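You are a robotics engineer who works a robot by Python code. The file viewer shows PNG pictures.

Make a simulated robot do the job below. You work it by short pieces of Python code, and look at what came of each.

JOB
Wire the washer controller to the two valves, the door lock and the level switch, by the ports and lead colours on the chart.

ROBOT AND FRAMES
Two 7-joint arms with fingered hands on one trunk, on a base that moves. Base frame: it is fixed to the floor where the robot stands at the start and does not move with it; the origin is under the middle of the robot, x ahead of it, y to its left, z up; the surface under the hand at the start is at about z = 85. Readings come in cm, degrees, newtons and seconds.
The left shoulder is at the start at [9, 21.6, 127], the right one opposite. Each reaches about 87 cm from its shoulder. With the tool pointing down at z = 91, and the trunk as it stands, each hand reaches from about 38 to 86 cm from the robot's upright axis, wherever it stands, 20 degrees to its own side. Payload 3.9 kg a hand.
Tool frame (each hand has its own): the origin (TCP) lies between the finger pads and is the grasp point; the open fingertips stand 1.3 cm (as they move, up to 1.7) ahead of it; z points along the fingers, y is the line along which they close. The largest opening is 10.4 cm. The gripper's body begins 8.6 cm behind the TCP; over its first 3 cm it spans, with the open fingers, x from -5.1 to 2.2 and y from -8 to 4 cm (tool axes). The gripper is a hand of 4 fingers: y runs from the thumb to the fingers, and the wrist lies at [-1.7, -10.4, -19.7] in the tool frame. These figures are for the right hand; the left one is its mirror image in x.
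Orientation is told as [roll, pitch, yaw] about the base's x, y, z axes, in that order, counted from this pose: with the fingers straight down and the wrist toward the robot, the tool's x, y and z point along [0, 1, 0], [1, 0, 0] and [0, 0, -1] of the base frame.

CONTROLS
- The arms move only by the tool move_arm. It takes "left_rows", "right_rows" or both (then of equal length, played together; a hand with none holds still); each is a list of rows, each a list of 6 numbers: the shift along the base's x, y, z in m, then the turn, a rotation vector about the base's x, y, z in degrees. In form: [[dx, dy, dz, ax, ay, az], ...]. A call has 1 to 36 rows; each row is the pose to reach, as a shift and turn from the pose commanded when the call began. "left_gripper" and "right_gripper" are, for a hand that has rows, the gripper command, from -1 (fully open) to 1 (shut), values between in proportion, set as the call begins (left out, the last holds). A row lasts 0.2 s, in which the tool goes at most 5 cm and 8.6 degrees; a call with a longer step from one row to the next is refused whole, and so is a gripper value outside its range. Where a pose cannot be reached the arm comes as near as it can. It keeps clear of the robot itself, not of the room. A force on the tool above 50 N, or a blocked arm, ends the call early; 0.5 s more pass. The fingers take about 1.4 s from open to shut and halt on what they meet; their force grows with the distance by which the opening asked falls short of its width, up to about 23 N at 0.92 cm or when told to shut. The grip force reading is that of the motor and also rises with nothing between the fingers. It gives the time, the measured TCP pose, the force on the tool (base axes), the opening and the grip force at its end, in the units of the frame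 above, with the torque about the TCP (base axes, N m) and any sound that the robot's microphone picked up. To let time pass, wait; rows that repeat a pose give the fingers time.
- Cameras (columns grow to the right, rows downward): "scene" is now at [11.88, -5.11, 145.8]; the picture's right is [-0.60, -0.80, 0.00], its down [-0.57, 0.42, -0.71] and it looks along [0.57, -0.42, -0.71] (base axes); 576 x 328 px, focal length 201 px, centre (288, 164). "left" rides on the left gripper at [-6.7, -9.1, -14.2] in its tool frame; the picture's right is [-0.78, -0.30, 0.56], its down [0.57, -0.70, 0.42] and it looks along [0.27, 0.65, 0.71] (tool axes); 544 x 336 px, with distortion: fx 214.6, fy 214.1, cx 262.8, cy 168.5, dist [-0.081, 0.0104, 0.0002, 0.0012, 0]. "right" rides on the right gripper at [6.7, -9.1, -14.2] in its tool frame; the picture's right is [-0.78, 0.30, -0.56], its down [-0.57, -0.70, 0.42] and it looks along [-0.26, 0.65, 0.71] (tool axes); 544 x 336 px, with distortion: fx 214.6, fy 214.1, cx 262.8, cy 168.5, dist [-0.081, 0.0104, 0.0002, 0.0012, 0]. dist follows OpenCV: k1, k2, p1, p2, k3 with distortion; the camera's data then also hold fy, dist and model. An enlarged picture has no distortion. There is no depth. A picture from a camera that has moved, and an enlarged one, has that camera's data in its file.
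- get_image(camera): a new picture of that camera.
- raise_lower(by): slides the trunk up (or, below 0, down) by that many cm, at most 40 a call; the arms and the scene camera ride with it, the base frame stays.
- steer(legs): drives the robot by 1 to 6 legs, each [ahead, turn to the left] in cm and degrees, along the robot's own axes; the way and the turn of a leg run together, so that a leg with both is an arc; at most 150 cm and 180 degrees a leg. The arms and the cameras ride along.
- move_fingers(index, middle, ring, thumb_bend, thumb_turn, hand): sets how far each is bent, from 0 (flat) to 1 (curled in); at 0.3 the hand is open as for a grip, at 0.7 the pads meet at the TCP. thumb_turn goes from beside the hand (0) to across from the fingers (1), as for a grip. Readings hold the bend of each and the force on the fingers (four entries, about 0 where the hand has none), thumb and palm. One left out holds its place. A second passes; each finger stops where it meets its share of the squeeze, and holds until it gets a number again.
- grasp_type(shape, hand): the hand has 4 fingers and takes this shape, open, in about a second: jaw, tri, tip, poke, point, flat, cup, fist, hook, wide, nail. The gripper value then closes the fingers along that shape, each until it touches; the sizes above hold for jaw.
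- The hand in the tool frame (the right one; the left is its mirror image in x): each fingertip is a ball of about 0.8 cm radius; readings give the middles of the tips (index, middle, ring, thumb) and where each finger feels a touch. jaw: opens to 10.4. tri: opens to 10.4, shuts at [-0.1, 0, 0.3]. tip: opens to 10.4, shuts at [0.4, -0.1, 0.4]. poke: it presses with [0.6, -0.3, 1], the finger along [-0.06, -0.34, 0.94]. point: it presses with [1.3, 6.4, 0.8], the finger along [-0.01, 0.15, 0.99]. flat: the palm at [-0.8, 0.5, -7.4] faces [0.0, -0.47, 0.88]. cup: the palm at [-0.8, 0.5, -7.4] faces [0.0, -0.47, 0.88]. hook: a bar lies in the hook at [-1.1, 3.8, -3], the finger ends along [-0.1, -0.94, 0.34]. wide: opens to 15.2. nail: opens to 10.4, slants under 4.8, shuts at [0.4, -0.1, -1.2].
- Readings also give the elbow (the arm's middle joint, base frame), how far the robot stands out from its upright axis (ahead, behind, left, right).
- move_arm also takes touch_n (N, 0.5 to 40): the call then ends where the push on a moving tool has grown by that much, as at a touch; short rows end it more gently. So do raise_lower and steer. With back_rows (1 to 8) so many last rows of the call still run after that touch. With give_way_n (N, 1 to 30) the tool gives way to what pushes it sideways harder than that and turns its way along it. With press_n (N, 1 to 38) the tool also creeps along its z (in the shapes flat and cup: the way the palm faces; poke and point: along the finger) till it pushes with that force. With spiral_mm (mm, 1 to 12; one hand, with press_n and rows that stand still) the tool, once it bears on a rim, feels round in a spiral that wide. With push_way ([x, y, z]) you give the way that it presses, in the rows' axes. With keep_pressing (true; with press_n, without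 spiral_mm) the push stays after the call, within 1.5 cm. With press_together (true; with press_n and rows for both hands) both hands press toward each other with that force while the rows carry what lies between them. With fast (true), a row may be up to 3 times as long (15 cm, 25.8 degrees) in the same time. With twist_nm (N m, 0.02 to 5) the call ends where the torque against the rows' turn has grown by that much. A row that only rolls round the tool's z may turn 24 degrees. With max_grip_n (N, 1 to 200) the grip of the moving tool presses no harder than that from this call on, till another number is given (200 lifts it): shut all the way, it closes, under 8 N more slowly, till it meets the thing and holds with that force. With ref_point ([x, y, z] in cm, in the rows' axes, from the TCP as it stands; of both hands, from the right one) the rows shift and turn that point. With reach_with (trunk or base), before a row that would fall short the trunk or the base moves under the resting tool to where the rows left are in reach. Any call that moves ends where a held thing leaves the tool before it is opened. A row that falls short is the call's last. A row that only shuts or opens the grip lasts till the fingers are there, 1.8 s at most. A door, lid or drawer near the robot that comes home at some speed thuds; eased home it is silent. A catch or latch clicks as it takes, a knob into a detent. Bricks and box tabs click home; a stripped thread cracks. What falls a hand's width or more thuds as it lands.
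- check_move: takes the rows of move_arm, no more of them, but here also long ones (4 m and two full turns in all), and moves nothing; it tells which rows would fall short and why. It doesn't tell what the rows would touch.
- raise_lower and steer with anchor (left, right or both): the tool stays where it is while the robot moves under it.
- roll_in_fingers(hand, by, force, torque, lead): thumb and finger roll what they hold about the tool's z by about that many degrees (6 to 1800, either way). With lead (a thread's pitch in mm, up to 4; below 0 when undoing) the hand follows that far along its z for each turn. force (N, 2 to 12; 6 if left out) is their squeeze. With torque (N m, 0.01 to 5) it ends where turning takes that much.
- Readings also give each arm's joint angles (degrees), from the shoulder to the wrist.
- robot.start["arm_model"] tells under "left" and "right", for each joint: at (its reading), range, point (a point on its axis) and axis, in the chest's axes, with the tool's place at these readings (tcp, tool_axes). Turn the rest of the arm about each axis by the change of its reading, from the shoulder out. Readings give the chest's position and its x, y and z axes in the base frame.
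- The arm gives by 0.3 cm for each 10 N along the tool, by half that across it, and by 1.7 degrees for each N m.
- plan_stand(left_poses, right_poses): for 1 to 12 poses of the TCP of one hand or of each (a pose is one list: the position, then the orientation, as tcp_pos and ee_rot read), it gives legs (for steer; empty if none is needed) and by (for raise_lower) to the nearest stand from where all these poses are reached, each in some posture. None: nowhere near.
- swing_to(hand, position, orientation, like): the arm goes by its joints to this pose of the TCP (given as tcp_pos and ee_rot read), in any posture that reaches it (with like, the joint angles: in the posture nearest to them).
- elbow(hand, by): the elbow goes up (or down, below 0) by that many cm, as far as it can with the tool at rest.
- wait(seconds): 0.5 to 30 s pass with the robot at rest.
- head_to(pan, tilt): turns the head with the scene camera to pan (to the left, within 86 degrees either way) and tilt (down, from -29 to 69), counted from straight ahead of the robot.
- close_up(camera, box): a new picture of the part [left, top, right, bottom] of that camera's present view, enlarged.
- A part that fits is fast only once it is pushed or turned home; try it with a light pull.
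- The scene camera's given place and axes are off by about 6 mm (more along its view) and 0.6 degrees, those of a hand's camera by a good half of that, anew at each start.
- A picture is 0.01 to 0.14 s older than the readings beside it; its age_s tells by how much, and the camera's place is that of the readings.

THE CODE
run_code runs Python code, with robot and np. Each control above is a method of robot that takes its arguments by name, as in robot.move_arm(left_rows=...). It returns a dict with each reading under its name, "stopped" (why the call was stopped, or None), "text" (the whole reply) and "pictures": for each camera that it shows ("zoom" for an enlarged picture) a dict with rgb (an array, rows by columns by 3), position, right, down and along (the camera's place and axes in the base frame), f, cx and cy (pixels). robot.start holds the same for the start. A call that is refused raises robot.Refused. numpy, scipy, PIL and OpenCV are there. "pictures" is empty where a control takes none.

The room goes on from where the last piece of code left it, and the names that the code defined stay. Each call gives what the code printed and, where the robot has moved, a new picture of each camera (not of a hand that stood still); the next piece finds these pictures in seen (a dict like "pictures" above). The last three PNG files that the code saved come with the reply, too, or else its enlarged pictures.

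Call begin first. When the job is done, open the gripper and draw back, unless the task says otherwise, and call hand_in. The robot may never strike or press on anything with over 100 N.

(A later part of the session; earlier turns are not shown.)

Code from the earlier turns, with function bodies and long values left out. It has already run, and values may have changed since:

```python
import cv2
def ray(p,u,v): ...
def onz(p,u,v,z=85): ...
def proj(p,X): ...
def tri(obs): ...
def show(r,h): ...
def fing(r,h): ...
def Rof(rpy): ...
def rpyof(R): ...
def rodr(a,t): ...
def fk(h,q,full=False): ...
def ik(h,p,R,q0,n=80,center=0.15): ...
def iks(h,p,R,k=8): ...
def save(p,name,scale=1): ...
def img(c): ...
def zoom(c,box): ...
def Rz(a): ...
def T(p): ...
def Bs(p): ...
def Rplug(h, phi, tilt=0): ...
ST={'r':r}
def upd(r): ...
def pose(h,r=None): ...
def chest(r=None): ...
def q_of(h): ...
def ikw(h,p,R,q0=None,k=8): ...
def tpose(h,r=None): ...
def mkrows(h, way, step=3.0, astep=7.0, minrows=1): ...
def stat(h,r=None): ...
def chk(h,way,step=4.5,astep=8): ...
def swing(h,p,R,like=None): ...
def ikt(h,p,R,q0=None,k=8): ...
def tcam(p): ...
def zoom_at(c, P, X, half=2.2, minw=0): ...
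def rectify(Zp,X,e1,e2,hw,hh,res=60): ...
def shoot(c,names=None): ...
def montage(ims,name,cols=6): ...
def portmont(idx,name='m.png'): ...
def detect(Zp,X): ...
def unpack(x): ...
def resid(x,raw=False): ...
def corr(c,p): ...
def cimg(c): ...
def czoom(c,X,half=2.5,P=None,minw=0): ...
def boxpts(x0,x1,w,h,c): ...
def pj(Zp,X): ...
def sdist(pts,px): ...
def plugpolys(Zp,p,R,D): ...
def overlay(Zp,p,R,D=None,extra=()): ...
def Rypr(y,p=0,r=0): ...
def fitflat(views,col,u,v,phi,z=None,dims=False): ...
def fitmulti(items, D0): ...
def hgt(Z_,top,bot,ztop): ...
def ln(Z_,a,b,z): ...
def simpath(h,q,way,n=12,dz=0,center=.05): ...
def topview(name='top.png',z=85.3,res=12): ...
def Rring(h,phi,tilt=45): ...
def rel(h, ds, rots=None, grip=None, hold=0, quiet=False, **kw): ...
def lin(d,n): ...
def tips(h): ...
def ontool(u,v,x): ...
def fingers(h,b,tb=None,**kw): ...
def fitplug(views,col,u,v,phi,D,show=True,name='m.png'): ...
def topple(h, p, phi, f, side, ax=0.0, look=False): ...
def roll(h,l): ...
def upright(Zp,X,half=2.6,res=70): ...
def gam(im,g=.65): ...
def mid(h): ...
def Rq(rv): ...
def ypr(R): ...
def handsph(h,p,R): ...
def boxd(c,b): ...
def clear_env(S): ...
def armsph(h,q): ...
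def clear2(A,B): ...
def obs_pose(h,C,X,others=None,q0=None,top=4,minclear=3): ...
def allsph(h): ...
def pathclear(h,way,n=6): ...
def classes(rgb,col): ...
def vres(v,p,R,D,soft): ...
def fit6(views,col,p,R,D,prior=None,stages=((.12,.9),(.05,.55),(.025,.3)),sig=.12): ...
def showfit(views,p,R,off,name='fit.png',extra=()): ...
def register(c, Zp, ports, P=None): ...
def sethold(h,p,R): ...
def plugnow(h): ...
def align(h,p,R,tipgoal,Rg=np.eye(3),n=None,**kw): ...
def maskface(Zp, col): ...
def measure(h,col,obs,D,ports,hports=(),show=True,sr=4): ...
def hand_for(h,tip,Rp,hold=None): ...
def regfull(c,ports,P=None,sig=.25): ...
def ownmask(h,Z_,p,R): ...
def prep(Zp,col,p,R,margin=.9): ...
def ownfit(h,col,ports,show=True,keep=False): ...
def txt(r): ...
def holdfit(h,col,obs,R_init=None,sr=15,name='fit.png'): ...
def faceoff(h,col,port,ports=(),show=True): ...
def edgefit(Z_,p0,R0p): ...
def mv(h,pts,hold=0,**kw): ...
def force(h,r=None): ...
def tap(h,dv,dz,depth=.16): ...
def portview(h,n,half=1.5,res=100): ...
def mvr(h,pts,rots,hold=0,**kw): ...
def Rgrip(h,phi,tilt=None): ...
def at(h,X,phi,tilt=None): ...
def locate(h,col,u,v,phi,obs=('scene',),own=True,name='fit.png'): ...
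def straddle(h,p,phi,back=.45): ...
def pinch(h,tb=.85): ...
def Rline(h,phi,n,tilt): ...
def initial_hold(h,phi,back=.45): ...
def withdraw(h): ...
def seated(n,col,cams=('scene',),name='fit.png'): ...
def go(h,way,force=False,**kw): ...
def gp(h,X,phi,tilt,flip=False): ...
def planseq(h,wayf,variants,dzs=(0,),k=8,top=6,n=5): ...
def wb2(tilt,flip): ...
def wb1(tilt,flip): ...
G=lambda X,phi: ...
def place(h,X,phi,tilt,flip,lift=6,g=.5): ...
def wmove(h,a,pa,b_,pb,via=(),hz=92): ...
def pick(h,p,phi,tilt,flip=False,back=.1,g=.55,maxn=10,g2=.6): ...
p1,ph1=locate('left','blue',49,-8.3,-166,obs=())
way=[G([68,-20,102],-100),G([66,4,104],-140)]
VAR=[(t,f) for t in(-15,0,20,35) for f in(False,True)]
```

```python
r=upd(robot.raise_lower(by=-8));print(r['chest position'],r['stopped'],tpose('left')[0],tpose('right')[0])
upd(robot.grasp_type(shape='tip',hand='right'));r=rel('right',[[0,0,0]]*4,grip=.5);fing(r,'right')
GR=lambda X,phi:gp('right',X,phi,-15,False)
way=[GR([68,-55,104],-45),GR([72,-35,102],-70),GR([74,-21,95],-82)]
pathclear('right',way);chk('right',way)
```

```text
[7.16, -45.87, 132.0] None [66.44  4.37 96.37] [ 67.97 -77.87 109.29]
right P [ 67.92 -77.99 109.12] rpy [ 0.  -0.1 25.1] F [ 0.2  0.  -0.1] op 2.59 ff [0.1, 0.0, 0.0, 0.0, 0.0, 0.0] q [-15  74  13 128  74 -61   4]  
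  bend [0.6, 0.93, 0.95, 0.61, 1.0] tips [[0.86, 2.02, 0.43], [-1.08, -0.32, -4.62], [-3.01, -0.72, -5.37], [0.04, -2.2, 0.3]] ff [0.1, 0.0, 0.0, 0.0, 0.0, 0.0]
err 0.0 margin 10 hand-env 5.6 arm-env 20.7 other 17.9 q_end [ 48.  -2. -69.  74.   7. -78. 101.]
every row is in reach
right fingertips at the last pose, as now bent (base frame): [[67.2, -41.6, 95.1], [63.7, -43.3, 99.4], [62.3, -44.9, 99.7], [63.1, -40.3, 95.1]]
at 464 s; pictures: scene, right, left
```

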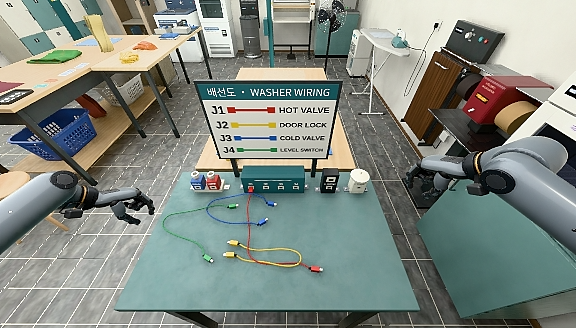

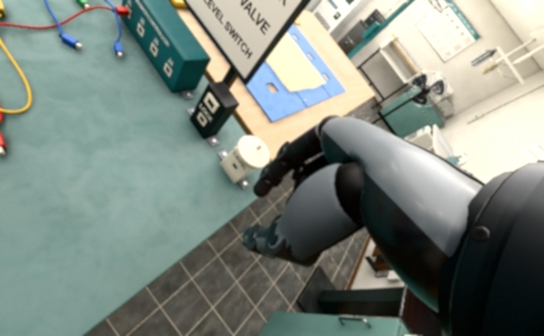

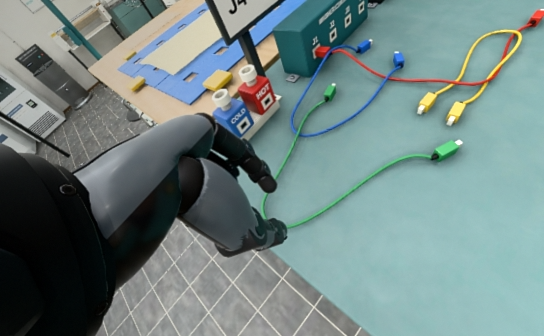

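```python
pS,phS=locate('right','green',77,-19.5,-82,own=False)
way=[GR([68,-55,104],-45),GR([72,-35,102],-70),GR([74.5,-18,93],-82)]
go('right',way,hold=1)
p1,ph1=locate('right','green',pS[0],pS[1],phS,obs=())
chk('right',[GR([77,-19.5,90],-82),GR([77,-19.5,86],-82),GR([74,-24,100],-80),GR([70,-40,108],-65),GR([66,-56,100],-45),GR([64,-61,87],-35)])
```

```text
plug [ 77.17 -20.1   85.9 ] -77.7 cost 19
right P [ 74.65 -18.43  93.37] rpy [ 15.6   2.1 -14. ] F [ 0.1  0.3 -1. ] op 2.57 ff [0.1, 0.0, 0.0, 0.1, 0.1, 0.0] q [ 54  -6 -74  63  12 -73 106]  
plug [ 77.06 -20.05  85.9 ] -78.5 cost 29
every row is in reach
right fingertips at the last pose, as now bent (base frame): [[45.9, -75.5, 86.9], [44.8, -79.2, 91.3], [45.0, -81.3, 91.6], [42.2, -77.5, 86.9]]
at 469 s; pictures: scene, right, fit.png
```

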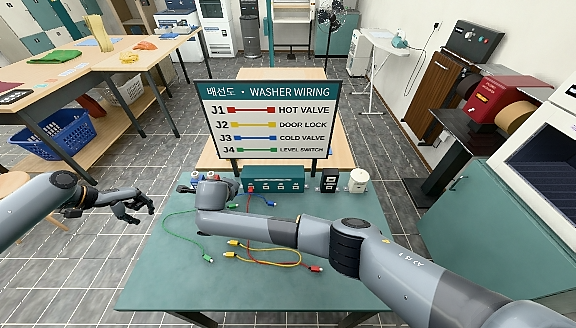

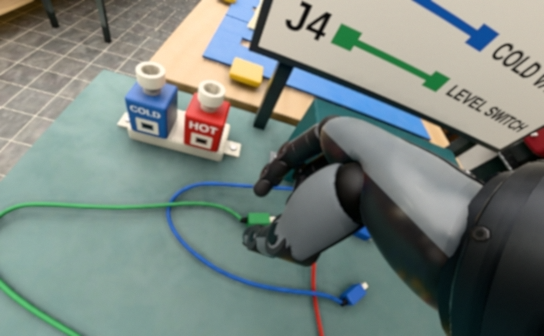

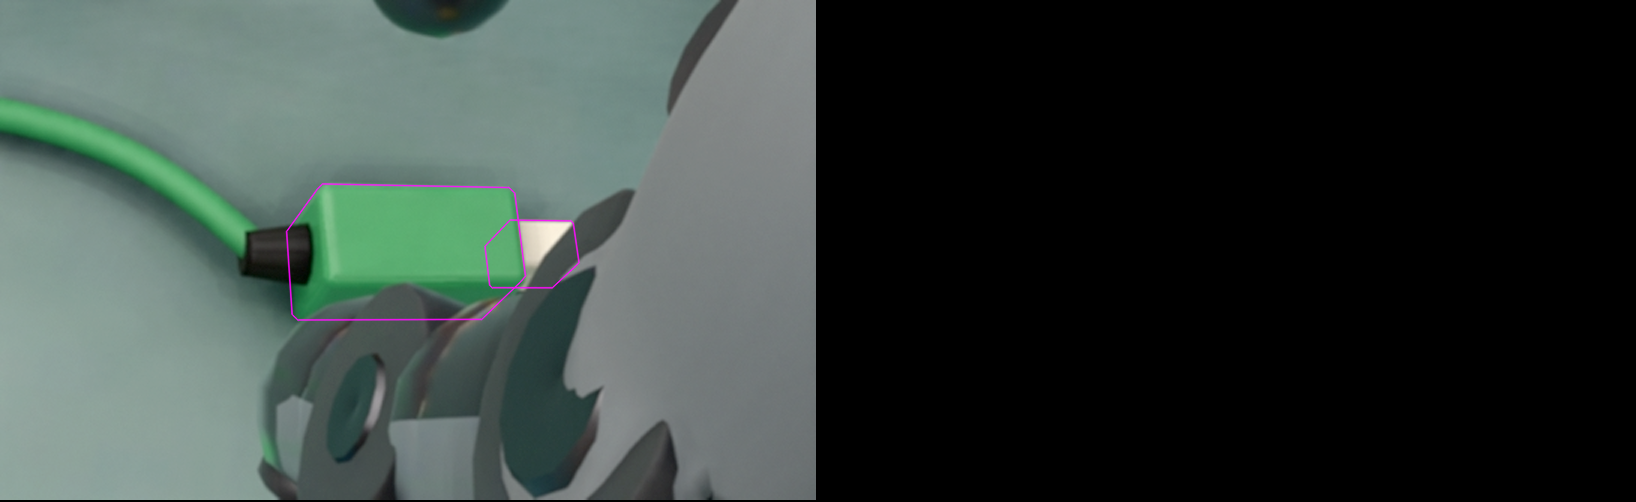

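```python
pick('right',p1,ph1,-15,False,back=.3)
way=[GR([76.5,-19.5,92],-78),GR([72,-19,104],-80),GR([68,-26,111],-75)]
pathclear('right',way);go('right',way,step=2,hold=2);fing(ST['r'],'right')
```

```text
err [-0.17  0.11  0.17]
right P [ 76.79 -20.31  86.36] rpy [ 15.1   1.9 -10.8] F [0.8 0.1 1. ] op 2.41 ff [0.1, 0.1, 0.1, 0.1, 0.6, 0.0] q [ 66  -5 -98  53  30 -55 118] STOP stopped in row 8 (right hand): the force on the tool changed by as much as was asked; the commanded pose now lies on the row's line, as far along as the tool got
tips z [86.12 86.17]
right P [ 76.85 -20.24  86.44] rpy [ 15.1   1.9 -10.8] F [ 0.  -0.   0.2] op 0.62 ff [9.7, 0.0, 0.0, 0.0, 9.8, 0.0] q [ 66  -5 -98  53  30 -55 118]  
  bend [0.67, 1.0, 1.0, 0.67, 1.0] tips [[0.8, 1.1, 0.43], [-1.05, -0.34, -5.55], [-2.99, -0.62, -6.3], [-0.2, -1.2, 0.28]] ff [9.7, 0.0, 0.0, 0.0, 9.8, 0.0]
err 0.0 margin 20 hand-env 1.2 arm-env 15.7 other 14.8 q_end [ 68.  22. -71. 113.  34. -94. 110.]
right P [ 67.93 -26.46 111.19] rpy [15.6  1.8 -6.6] F [-0.3 -0.2 -0.1] op 0.62 ff [9.9, 0.0, 0.0, 0.0, 9.9, 0.1] q [ 78  27 -79 115  41 -87 118]  
  bend [0.67, 1.0, 1.0, 0.67, 1.0] tips [[0.8, 1.1, 0.43], [-1.1, -0.15, -5.78], [-2.94, -0.61, -6.44], [-0.22, -1.21, 0.15]] ff [9.9, 0.0, 0.0, 0.0, 9.9, 0.1]
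at 482 s; pictures: scene, right
```

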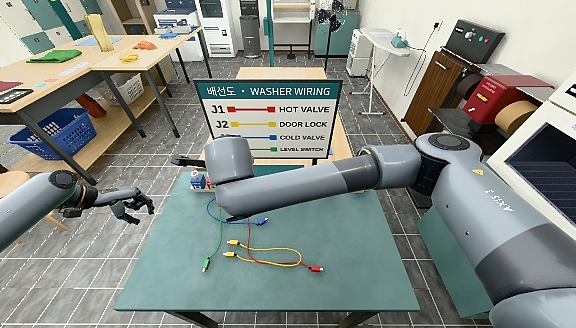

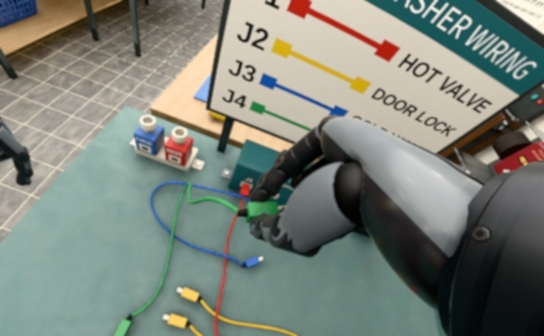

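```python
way=[GR([68,-24,120],-75),GR([68,-24,130],-75)]
pathclear('right',way);chk('right',way)
```

```text
err 0.0 margin 26 hand-env 18.6 arm-env 29.2 other 27.8 q_end [108.  32. -71. 109.  74. -87. 114.]
every row is in reach
right fingertips at the last pose, as now bent (base frame): [[59.8, -42.5, 130.0], [57.4, -45.2, 135.5], [56.3, -46.9, 135.6], [57.4, -42.5, 130.0]]
at 483 s; pictures: scene
```

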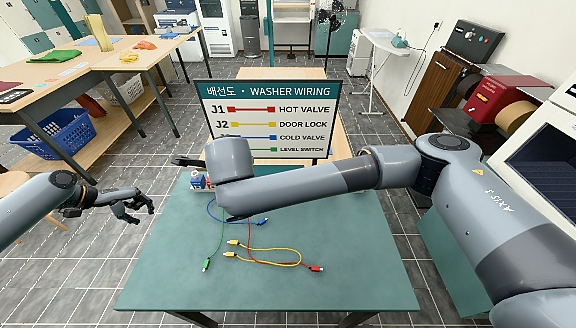

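```python
way=[GR([66,-22,120],-75),GR([66,-22,131],-75)]
go('right',way,step=1.5,hold=3);fing(ST['r'],'right')
upd(robot.wait(seconds=1.5))
```

```text
right P [ 66.23 -22.6  131.31] rpy [15.5  1.7 -7.1] F [-0.1 -0.1 -0.2] op 0.71 ff [11.0, 0.0, 0.0, 0.0, 11.0, 0.0] q [  97   21  -58  106   63 -102  111]  
  bend [0.68, 1.0, 1.0, 0.67, 1.0] tips [[0.85, 1.01, 0.47], [-1.1, -0.15, -5.78], [-2.94, -0.39, -6.4], [-0.13, -1.3, 0.26]] ff [11.0, 0.0, 0.0, 0.0, 11.0, 0.0]
at 488 s; pictures: scene, right
```

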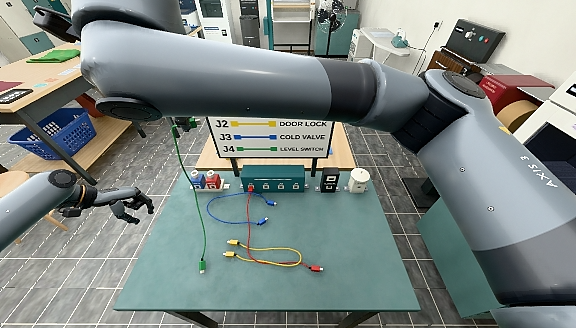

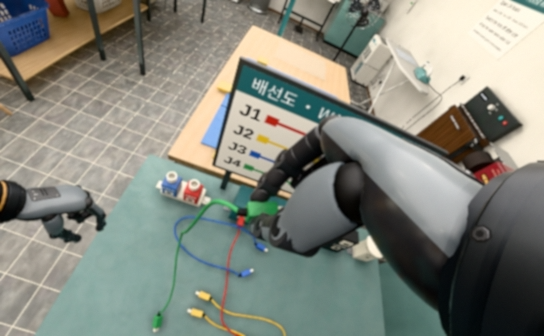

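```python
way=[GR([66,-40,122],-70),GR([66,-54,106],-55),GR([66,-60,92],-45)]
pathclear('right',way);go('right',way,step=2,hold=2);fing(ST['r'],'right')
```

```text
err 1.3 margin 0 hand-env 6.1 arm-env 20.5 other 31.4 q_end [ 37.  82. -78. 124.  35. -23.  62.]
right P [ 66.21 -60.41  92.19] rpy [15.3  2.2 22.5] F [ 0.1 -0.5 -0.6] op 0.69 ff [10.7, 0.1, 0.1, 0.0, 10.7, 0.0] q [ 21  77 -59 124  42 -31  49]  
  bend [0.68, 1.0, 1.0, 0.68, 1.0] tips [[0.85, 1.01, 0.47], [-1.1, -0.15, -5.78], [-2.94, -0.39, -6.4], [-0.18, -1.07, 0.14]] ff [10.7, 0.1, 0.1, 0.0, 10.7, 0.0]
at 494 s; pictures: scene, right
```

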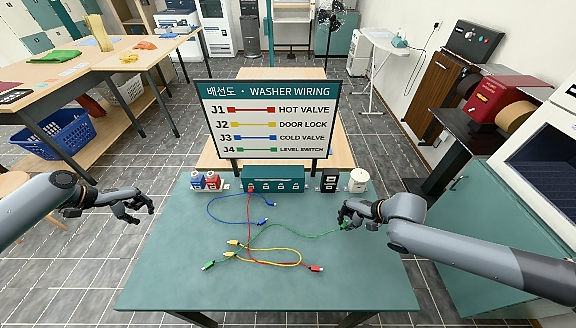

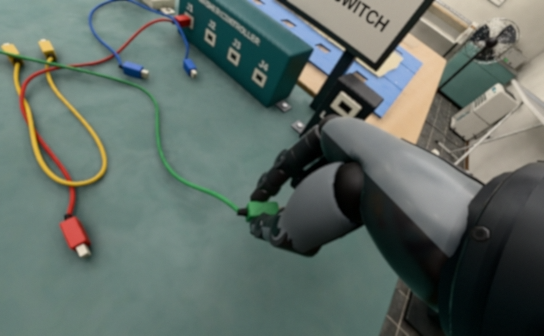

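```python
topview()
X=onz(cimg('scene'),208,265,85.9);pS,phS=locate('left','green',X[0],X[1],135,own=False)
VAR=[(t,f) for t in(0,20,35,46) for f in(False,)]
o=planseq('left',wmove('left',pS[:2],phS,(66,-60),0,via=[([60,-25,106],phS-40),([62,-50,104],30)]),VAR,dzs=(0,),top=6,k=12)
```

```text
plug [ 54.95 -17.45  85.9 ] 109.0 cost 305
13 (46, False) 0 [-24  -1 -34 104 -80 -91  52] [  9   6 -63  80 -51 -23  23]
7 (35, False) 0 [-26   2 -35 112 -71 -89  54] [ 12   6 -64  86 -23 -32   7]
1 (20, False) 0 [-29   6 -34 122 -58 -85  58] [ 18   5 -61  89   3 -43  -3]
at 494 s; pictures: top.png, fit.png
```

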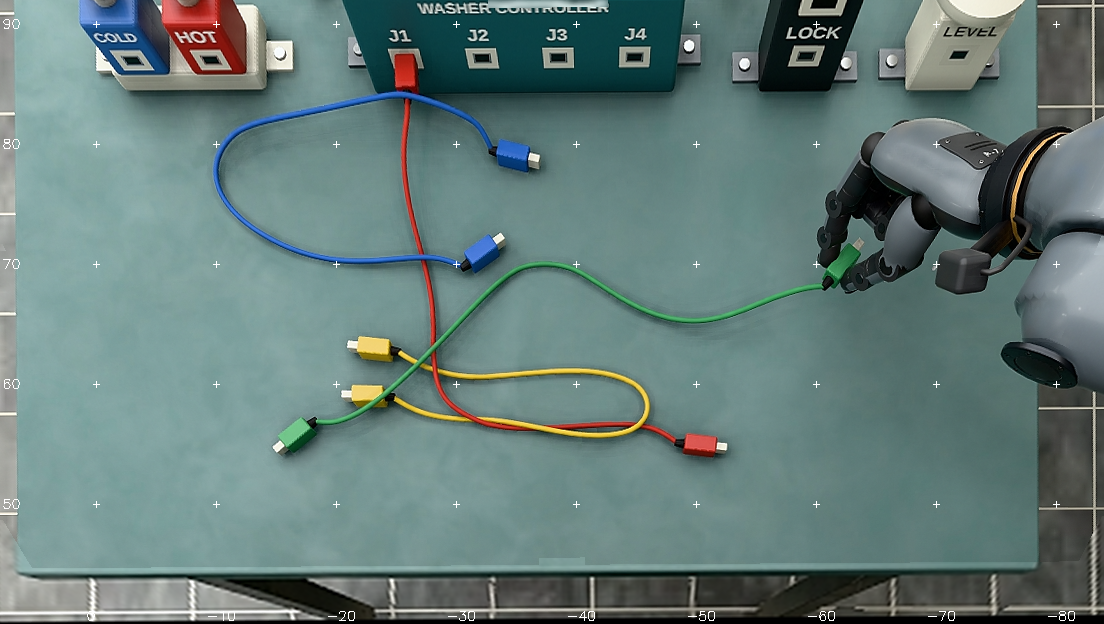

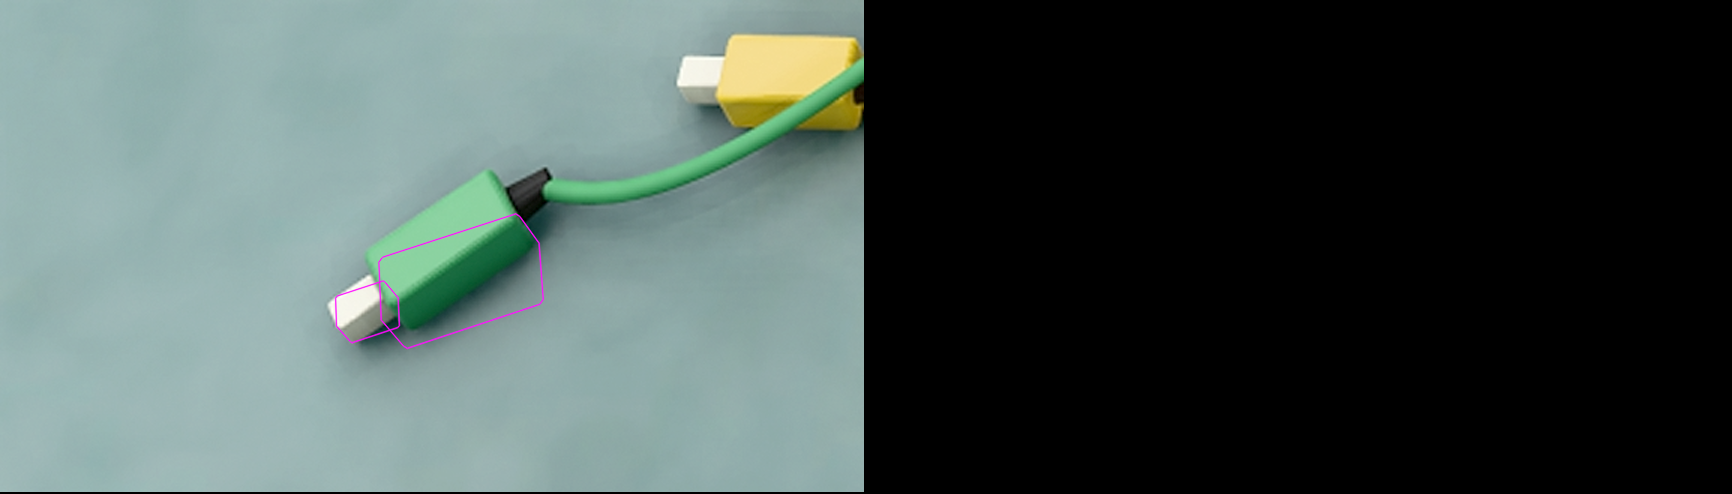

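```python
def classes(rgb,col):
    im=cv2.GaussianBlur(np.asarray(rgb).astype('uint8'),(0,0),0.8)
    hsv=cv2.cvtColor(im,cv2.COLOR_RGB2HSV).astype(float);Hh,S,V=hsv[...,0],hsv[...,1],hsv[...,2]
    lo,hi,sm=dict(green=(56,80,68),yellow=(16,35,75),blue=(100,122,95),red=(-10,10,105))[col]
    Hs=np.where(Hh>160,Hh-180,Hh)
    body=(Hs>=lo)&(Hs<=hi)&(S>sm)&(V>55)&(S+V>(200 if col!='green' else 190))
    body=cv2.morphologyEx(body.astype('uint8'),cv2.MORPH_OPEN,np.ones((3,3)))>0
    nose=((S<25)&(V>215))|((S<70)&(V>105)&((Hh<55)|(Hh>170)))
    nose&=~body
    unk=(V<112)&~body&~nose
    return body,nose,unk
way=[GR([66,-54,106],-55),GR([66,-40,122],-70),GR([64,-24,131],-75)]
pathclear('right',way);go('right',way,step=2,hold=1)
r=upd(robot.raise_lower(by=15));stat('right');fing(r,'right')
upd(robot.wait(seconds=2))
```

```text
err 0.0 margin 0 hand-env 8.4 arm-env 22.8 other 30.0 q_end [107.  31. -67. 114.  75. -93. 118.]
right P [ 64.17 -24.59 131.15] rpy [15.4  1.6 -6.8] F [-0.5 -0.1 -0.2] op 0.69 ff [10.6, 0.0, 0.0, 0.0, 10.6, 0.1] q [  99   26  -60  113   67 -100  115]  
right P [ 64.11 -24.36 146.17] rpy [15.4  1.6 -6.8] F [-0.   0.5 -0.4] op 0.69 ff [10.6, 0.0, 0.0, 0.1, 10.6, 0.0] q [  99   27  -60  113   68 -100  115]  
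  bend [0.68, 1.0, 1.0, 0.68, 1.0] tips [[0.85, 1.01, 0.47], [-1.1, -0.15, -5.78], [-2.94, -0.39, -6.4], [-0.18, -1.07, 0.14]] ff [10.6, 0.0, 0.0, 0.1, 10.6, 0.0]
at 505 s; pictures: scene, right, left
```

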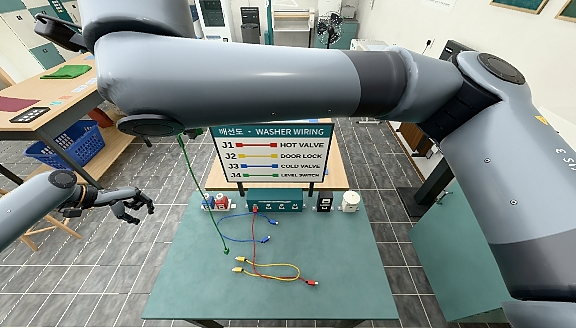

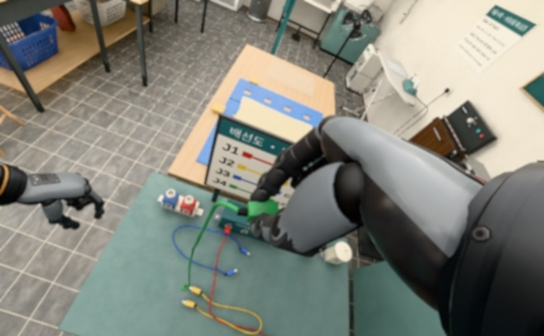

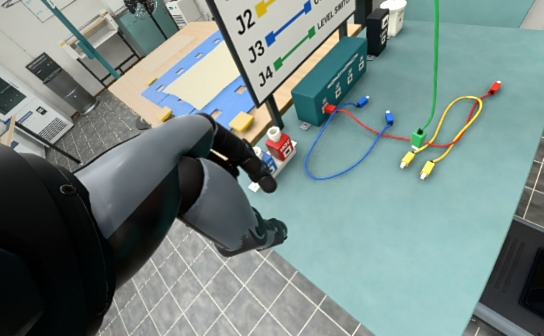

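```python
X,res=tri([(cimg('scene'),226,251),(cimg('left'),418,139)]);print(X,res,mid('right'))
way=[GR([68,-42,145],-60),GR([70,-63,143],-45)]
pathclear('right',way);chk('right',way)
```

```text
[ 61.61 -20.08  96.6 ] [np.float64(0.006592785821269054), np.float64(0.006592785821266531)] [ 64.07 -23.94 146.  ]
err 0.0 margin 10 hand-env 25.5 arm-env 41.8 other 31.6 q_end [ 70. 102. -48. 126. 113. -59.  28.]
every row is in reach
right fingertips at the last pose, as now bent (base frame): [[50.6, -79.7, 143.0], [49.8, -83.3, 148.5], [49.9, -85.3, 148.6], [48.5, -80.9, 143.0]]
at 509 s; pictures: scene
```

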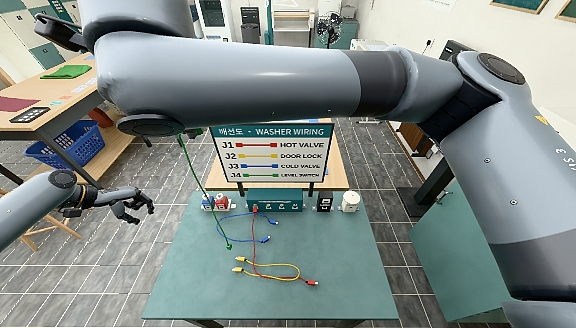

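```python
way=[GR([68,-42,145],-60),GR([74,-70,143],-25)]
chk('right',way)
go('right',way,step=1.5,hold=2)
upd(robot.wait(seconds=6))
print(mid('right'))
```

```text
every row is in reach
right fingertips at the last pose, as now bent (base frame): [[52.2, -87.2, 143.0], [52.7, -90.8, 148.5], [53.4, -92.7, 148.6], [50.6, -89.0, 143.0]]
right P [ 74.56 -70.22 143.22] rpy [15.1  2.2 42.9] F [-0.2  0.3 -0. ] op 0.62 ff [11.0, 0.0, 0.1, 0.1, 11.0, 0.1] q [ 49  82 -20 101 114 -83  -3]  
[ 74.3  -69.95 142.99]
at 522 s; pictures: scene, right
```

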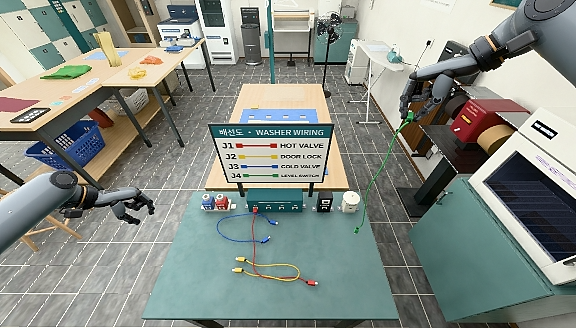

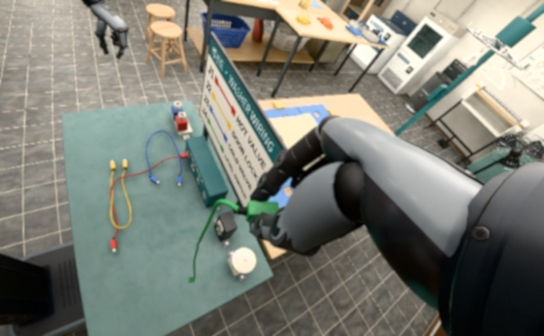

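```python
rel('left',lin([0,3,12],5),quiet=True)
X,res=tri([(cimg('scene'),357,231),(cimg('right'),191,279)]);print(X,res)
r=upd(robot.raise_lower(by=-7));stat('right')
upd(robot.wait(seconds=1))
save(czoom('scene',[70,-68,88],9),'s.png',1.5)
```

```text
[ 71.37 -69.05  93.13] [np.float64(0.1058206785553157), np.float64(0.10582067855531786)]
right P [ 74.47 -70.27 136.24] rpy [15.1  2.2 42.8] F [-0.   0.5  0. ] op 0.66 ff [10.6, 0.1, 0.0, 0.0, 10.6, 0.0] q [ 50  82 -21 101 115 -82  -4]
at 526 s; pictures: scene, right, left, s.png
```

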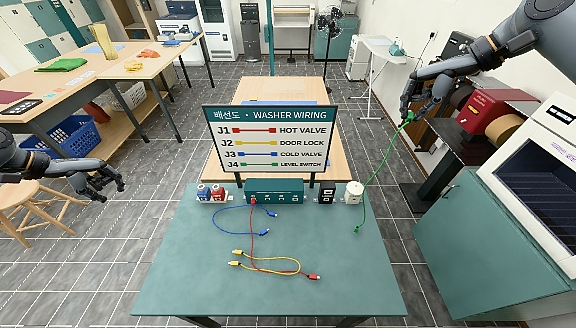

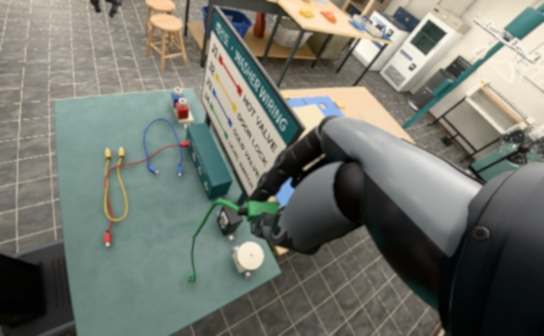

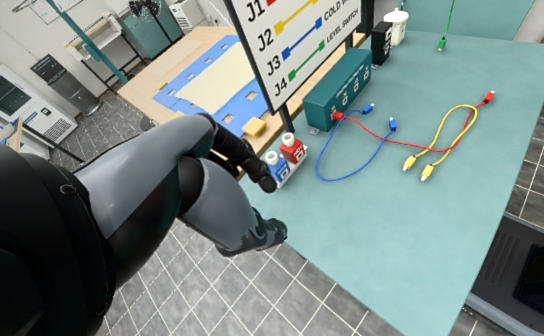

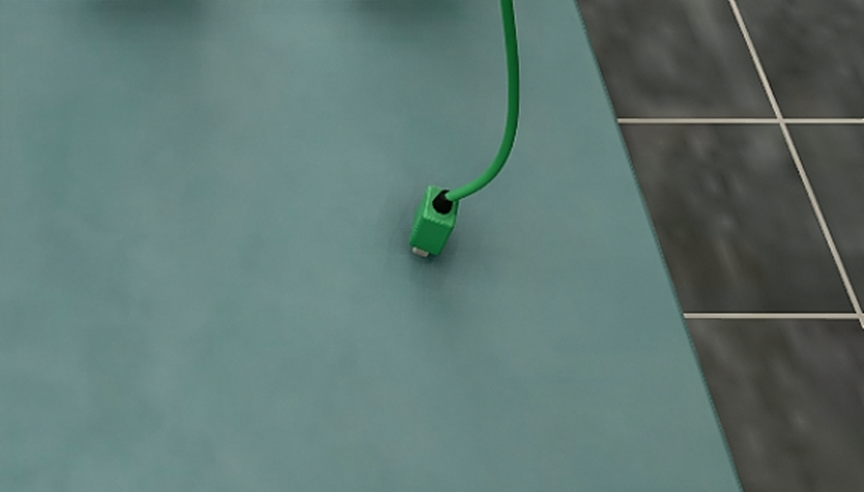

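```python
way=[GR([66,-70,134],-25),GR([61,-70,128],-25),GR([57,-69,118],-25)]
pathclear('right',way);go('right',way,step=1.5,hold=2)
save(czoom('scene',[62,-66,88],15),'s.png',1.5)
```

```text
err 0.0 margin 5 hand-env 20.7 arm-env 36.5 other 61.3 q_end [-26.  72.  26. 139. 100. -69.  -7.]
right P [ 57.26 -69.38 118.25] rpy [15.5  1.9 42.9] F [-0.2 -0.3 -0.8] op 0.6 ff [10.9, 0.0, 0.0, 0.1, 10.9, 0.0] q [ 27 127 -39 138 148 -34 -35]
at 530 s; pictures: scene, right, s.png
```

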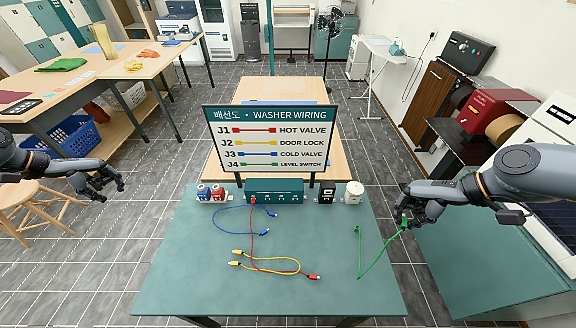

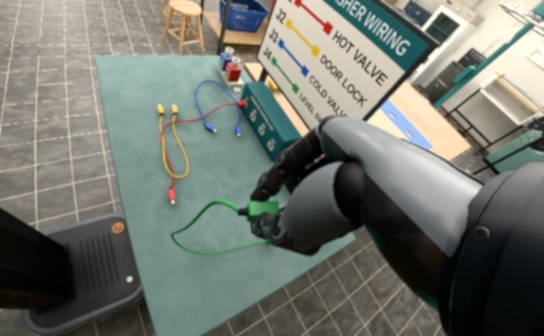

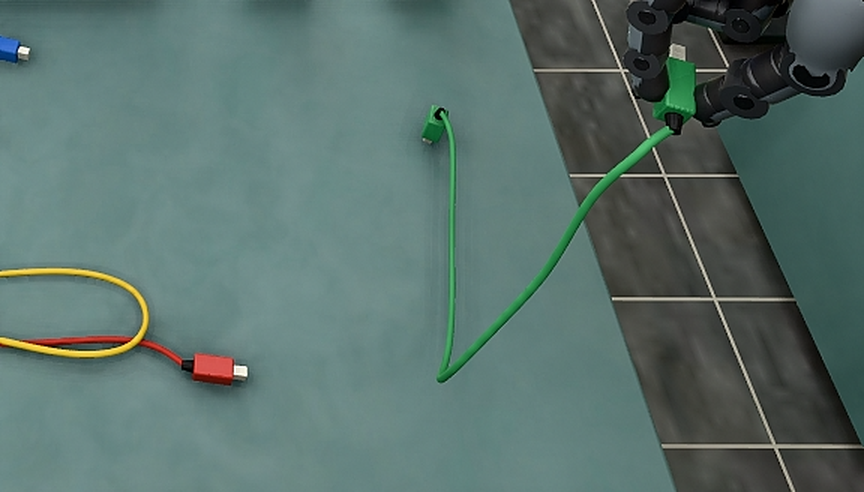

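```python
way=[GR([59,-65,108],-25),GR([63,-61,97],-25),GR([66,-60,90],-25)]
pathclear('right',way);go('right',way,step=1.5,hold=2)
save(czoom('scene',[62,-66,88],15),'s.png',1.5)
```

```text
err 0.0 margin 5 hand-env 4.1 arm-env 17.4 other 59.9 q_end [ 20.  61. -55. 104.  74. -33.  -6.]
right P [ 66.52 -60.11  90.15] rpy [15.5  1.9 42.9] F [-0.1  0.  -0.2] op 0.63 ff [10.9, 0.0, 0.1, 0.0, 11.1, 0.0] q [ 20  60 -55 103  74 -33  -6]
at 536 s; pictures: scene, right, s.png
```

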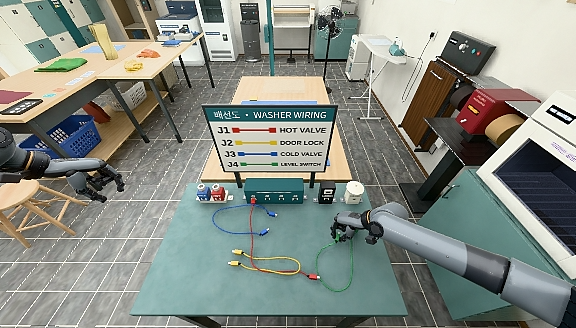

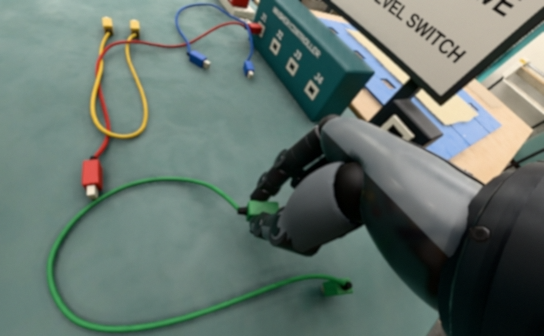

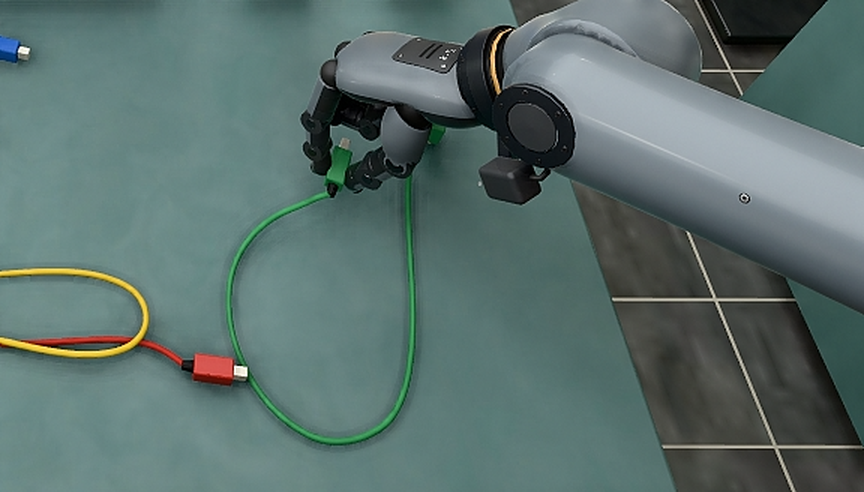

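```python
place('right',[67,-61.5],-5,-15,False,lift=8)
way=[GR([66,-76,104],-30)];pathclear('right',way);go('right',way,hold=1)
topview();save(czoom('scene',[70,-68,86],5),'s.png',1.5)
```

```text
err 0.0 margin 43 hand-env 1.4 arm-env 11.6 other 58.6 q_end [ 26.  52. -52.  86.  94. -48. -43.]
right P [ 67.53 -61.72  86.43] rpy [15.4  1.9 63.2] F [-0.6 -0.4 -0.3] op 0.62 ff [10.4, 0.1, 0.0, 0.0, 10.4, 0.0] q [ 27  51 -54  84  96 -47 -45] STOP stopped in row 11 (right hand): the force on the tool changed by as much as was asked; the commanded pose now lies on the row's line, as far along as the tool got
down [ 67.18 -61.57  86.23]
right P [ 67.57 -61.88  94.6 ] rpy [15.2  2.  63. ] F [ 0.5 -0.2  1.2] op 2.62 ff [0.0, 0.0, 0.0, 0.0, 0.0, 0.1] q [ 27  61 -50  99  96 -50 -35]  
err 0.0 margin 34 hand-env 10.0 arm-env 18.4 other 60.4 q_end [  7.  88. -28. 110. 111. -42. -26.]
right P [ 66.38 -76.21 104.13] rpy [15.6  1.9 38. ] F [0.2 0.1 0.2] op 2.62 ff [0.0, 0.0, 0.0, 0.1, 0.0, 0.0] q [ 12  90 -35 110 114 -40 -28]
at 545 s; pictures: scene, right, top.png, s.png
```

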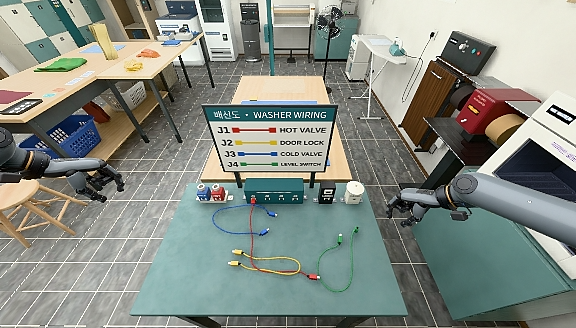

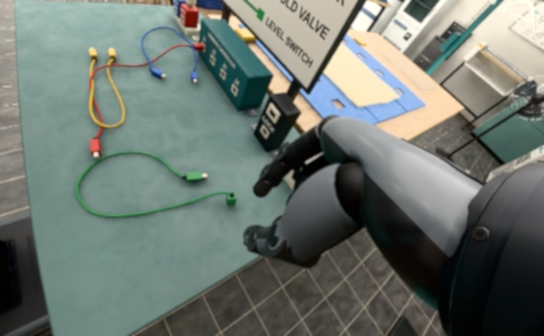

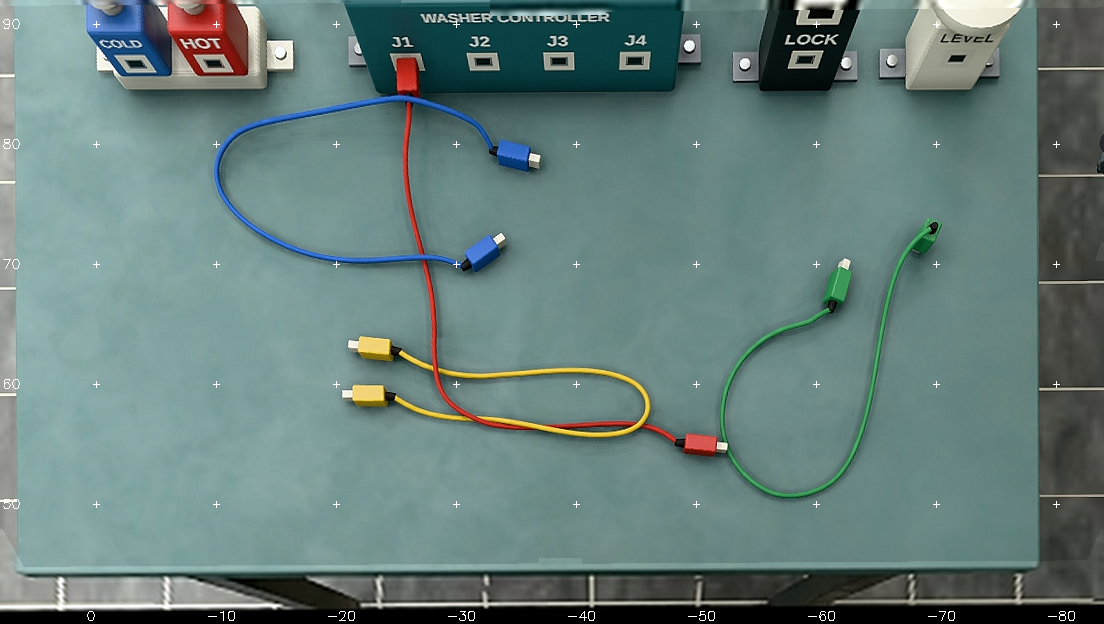

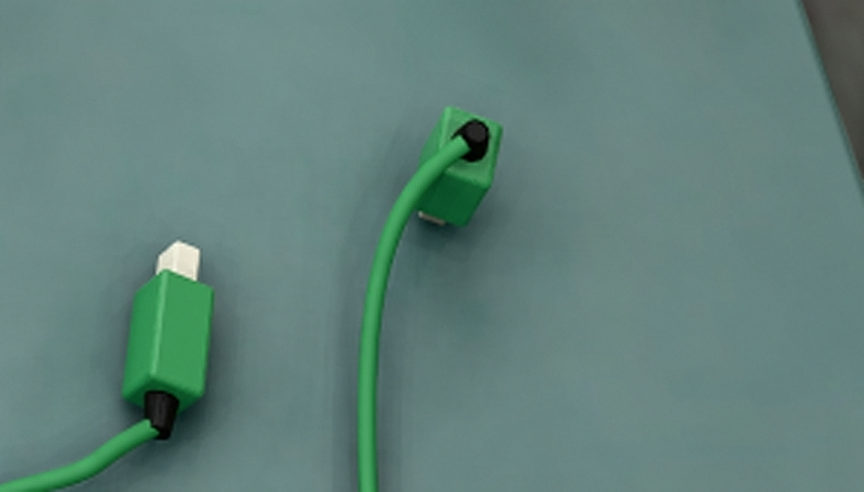

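```python
pS,phS=locate('left','blue',78.6,-34.8,-103,own=False)
way=[G([68,-10,104],-130),G([73,-28,100],-105),G([76,-33,94],phS)];pathclear('left',way);go('left',way,hold=1)
p1,ph1=locate('left','blue',pS[0],pS[1],phS,obs=())
W=[G([78.5,-35,86],ph1),G([76,-32,98],-100),G([68,-20,114],-85),G([60,-6,108],-65),G([62,-2,97],-50),G([70,-3,87],-35)]
pathclear('left',W);chk('left',W)
```

```text
plug [ 78.61 -34.96  85.9 ] -104.1 cost 45
err 0.0 margin 24 hand-env 3.3 arm-env 20.3 other 33.5 q_end [ 14.  29. -44.  97.   7. -56.  67.]
left P [ 75.79 -32.3   94.4 ] rpy [-15.4   2.    7.9] F [ 0.6 -0.4  0.5] op 2.58 ff [0.1, 0.0, 0.0, 0.0, 0.0, 0.1] q [ 14  29 -43  98   7 -57  66]  
plug [ 78.6  -34.96  85.9 ] -103.5 cost 31
err 0.0 margin 2 hand-env 0.1 arm-env 13.5 other 31.8 q_end [ -5.  16. -10.  87. -22. -66. 102.]
every row is in reach
left fingertips at the last pose, as now bent (base frame): [[67.9, -21.2, 87.0], [64.0, -21.6, 91.3], [62.0, -20.9, 91.6], [65.1, -24.5, 87.0]]
at 549 s; pictures: scene, left, fit.png
```

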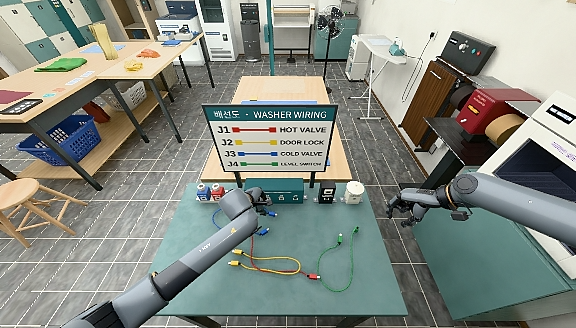

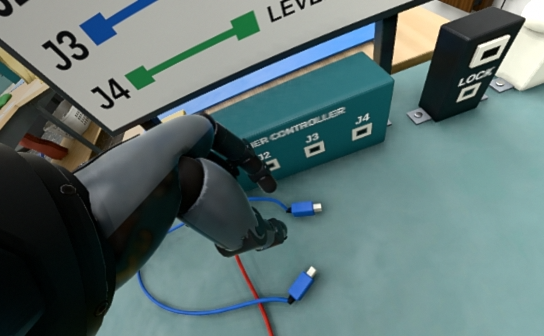

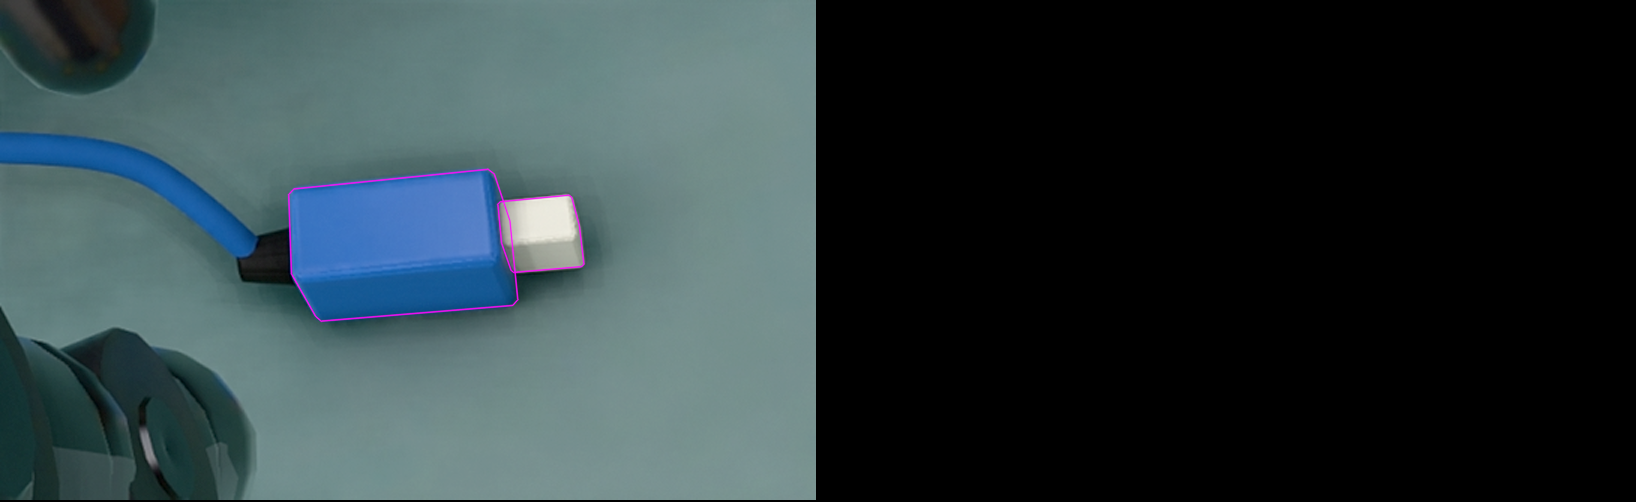

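```python
pick('left',p1,ph1,-15,True,g=.58)
W=[G([77.5,-34.5,91],-103),G([75,-30,100],-100),G([68,-19,112],-85),G([62,-6,107],-65)]
pathclear('left',W);go('left',W,step=2,hold=2);fing(ST['r'],'left')
```

```text
err [0.06 0.05 0.05]
left P [ 79.01 -34.45  86.31] rpy [-15.7   1.7   8.4] F [0.1 0.  0. ] op 2.06 ff [0.0, 0.0, 0.0, 0.1, 0.4, 0.0] q [ 19  19 -46  74   2 -43  69] STOP stopped in row 9 (left hand): the force on the tool changed by as much as was asked; the commanded pose now lies on the row's line, as far along as the tool got
tips z [86.11 86.12]
left P [ 78.82 -34.56  86.46] rpy [-15.7   1.6   8.5] F [-0.  -0.3  1. ] op 0.03 ff [11.5, 0.0, 0.1, 0.0, 11.3, 0.1] q [ 19  19 -46  74   2 -43  69]  
  bend [0.66, 1.0, 1.0, 0.7, 1.0] tips [[-0.84, 1.02, 0.56], [1.13, -0.31, -5.61], [2.97, -0.55, -6.16], [0.33, -1.03, 0.41]] ff [11.5, 0.0, 0.1, 0.0, 11.3, 0.1]
err 0.0 margin 6 hand-env 0.0 arm-env 14.0 other 31.7 q_end [-27.  43.  -3. 137.   8. -75.  79.]
left P [ 61.77  -5.47 107.15] rpy [-15.    1.8  47.1] F [-0.4 -0.1 -0.1] op 0.0 ff [12.7, 0.1, 0.0, 0.0, 12.8, 0.1] q [-27  40  -3 137   7 -76  77]  
  bend [0.66, 1.0, 1.0, 0.7, 1.0] tips [[-0.84, 1.02, 0.56], [1.13, -0.31, -5.61], [3.03, -0.38, -6.45], [0.28, -1.1, 0.24]] ff [12.7, 0.1, 0.0, 0.0, 12.8, 0.1]
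at 564 s; pictures: scene, left
```

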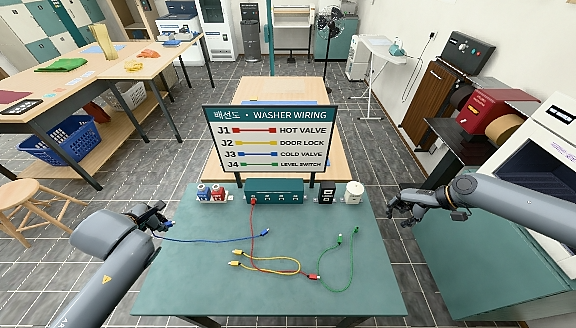

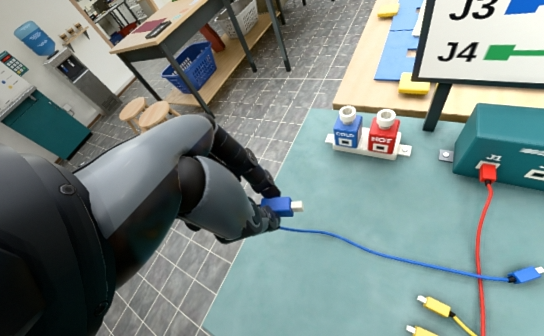

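```python
W=[G([63,-6,98],-50),G([69,-7,90],-35)]
pathclear('left',W);go('left',W,step=1.5,hold=1)
place('left',[71,-7],-35,-15,True,lift=8)
W=[G([70,6,104],-90)];pathclear('left',W);go('left',W,hold=1)
topview()
```

```text
err 0.0 margin 10 hand-env 4.1 arm-env 18.5 other 52.5 q_end [ -8.  15. -14.  95. -24. -73. 103.]
left P [68.62 -6.8  90.01] rpy [-15.3   2.4  76.9] F [0.3 0.1 0.4] op 0.1 ff [12.7, 0.1, 0.0, 0.0, 12.7, 0.1] q [ -7  21 -19  96 -19 -74 108]  
err 0.0 margin 39 hand-env 1.4 arm-env 15.8 other 52.5 q_end [ -3.  16. -16.  86. -23. -69. 107.]
left P [70.52 -6.86 86.47] rpy [-15.7   2.   77.2] F [0.1 1.  0. ] op 0.14 ff [13.1, 0.0, 0.0, 0.0, 13.1, 0.0] q [ -3  20 -20  85 -21 -69 111] STOP stopped in row 12 (left hand): the force on the tool changed by as much as was asked; the commanded pose now lies on the row's line, as far along as the tool got
down [70.86 -6.99 86.15]
left P [70.45 -6.8  94.5 ] rpy [-15.7   1.9  77.1] F [0.7 0.2 0.8] op 2.66 ff [0.0, 0.1, 0.0, 0.0, 0.0, 0.1] q [ -4  21 -17 100 -18 -80 104]  
err 0.0 margin 34 hand-env 10.0 arm-env 23.7 other 54.9 q_end [-15.  58.   4. 107.  50. -51.  38.]
left P [ 69.96   6.57 104.25] rpy [-15.4   1.9  22.2] F [ 0.1 -0.1 -0.5] op 2.66 ff [0.0, 0.0, 0.0, 0.0, 0.0, 0.1] q [-15  58   4 107  50 -51  38]
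at 576 s; pictures: scene, left, top.png
```

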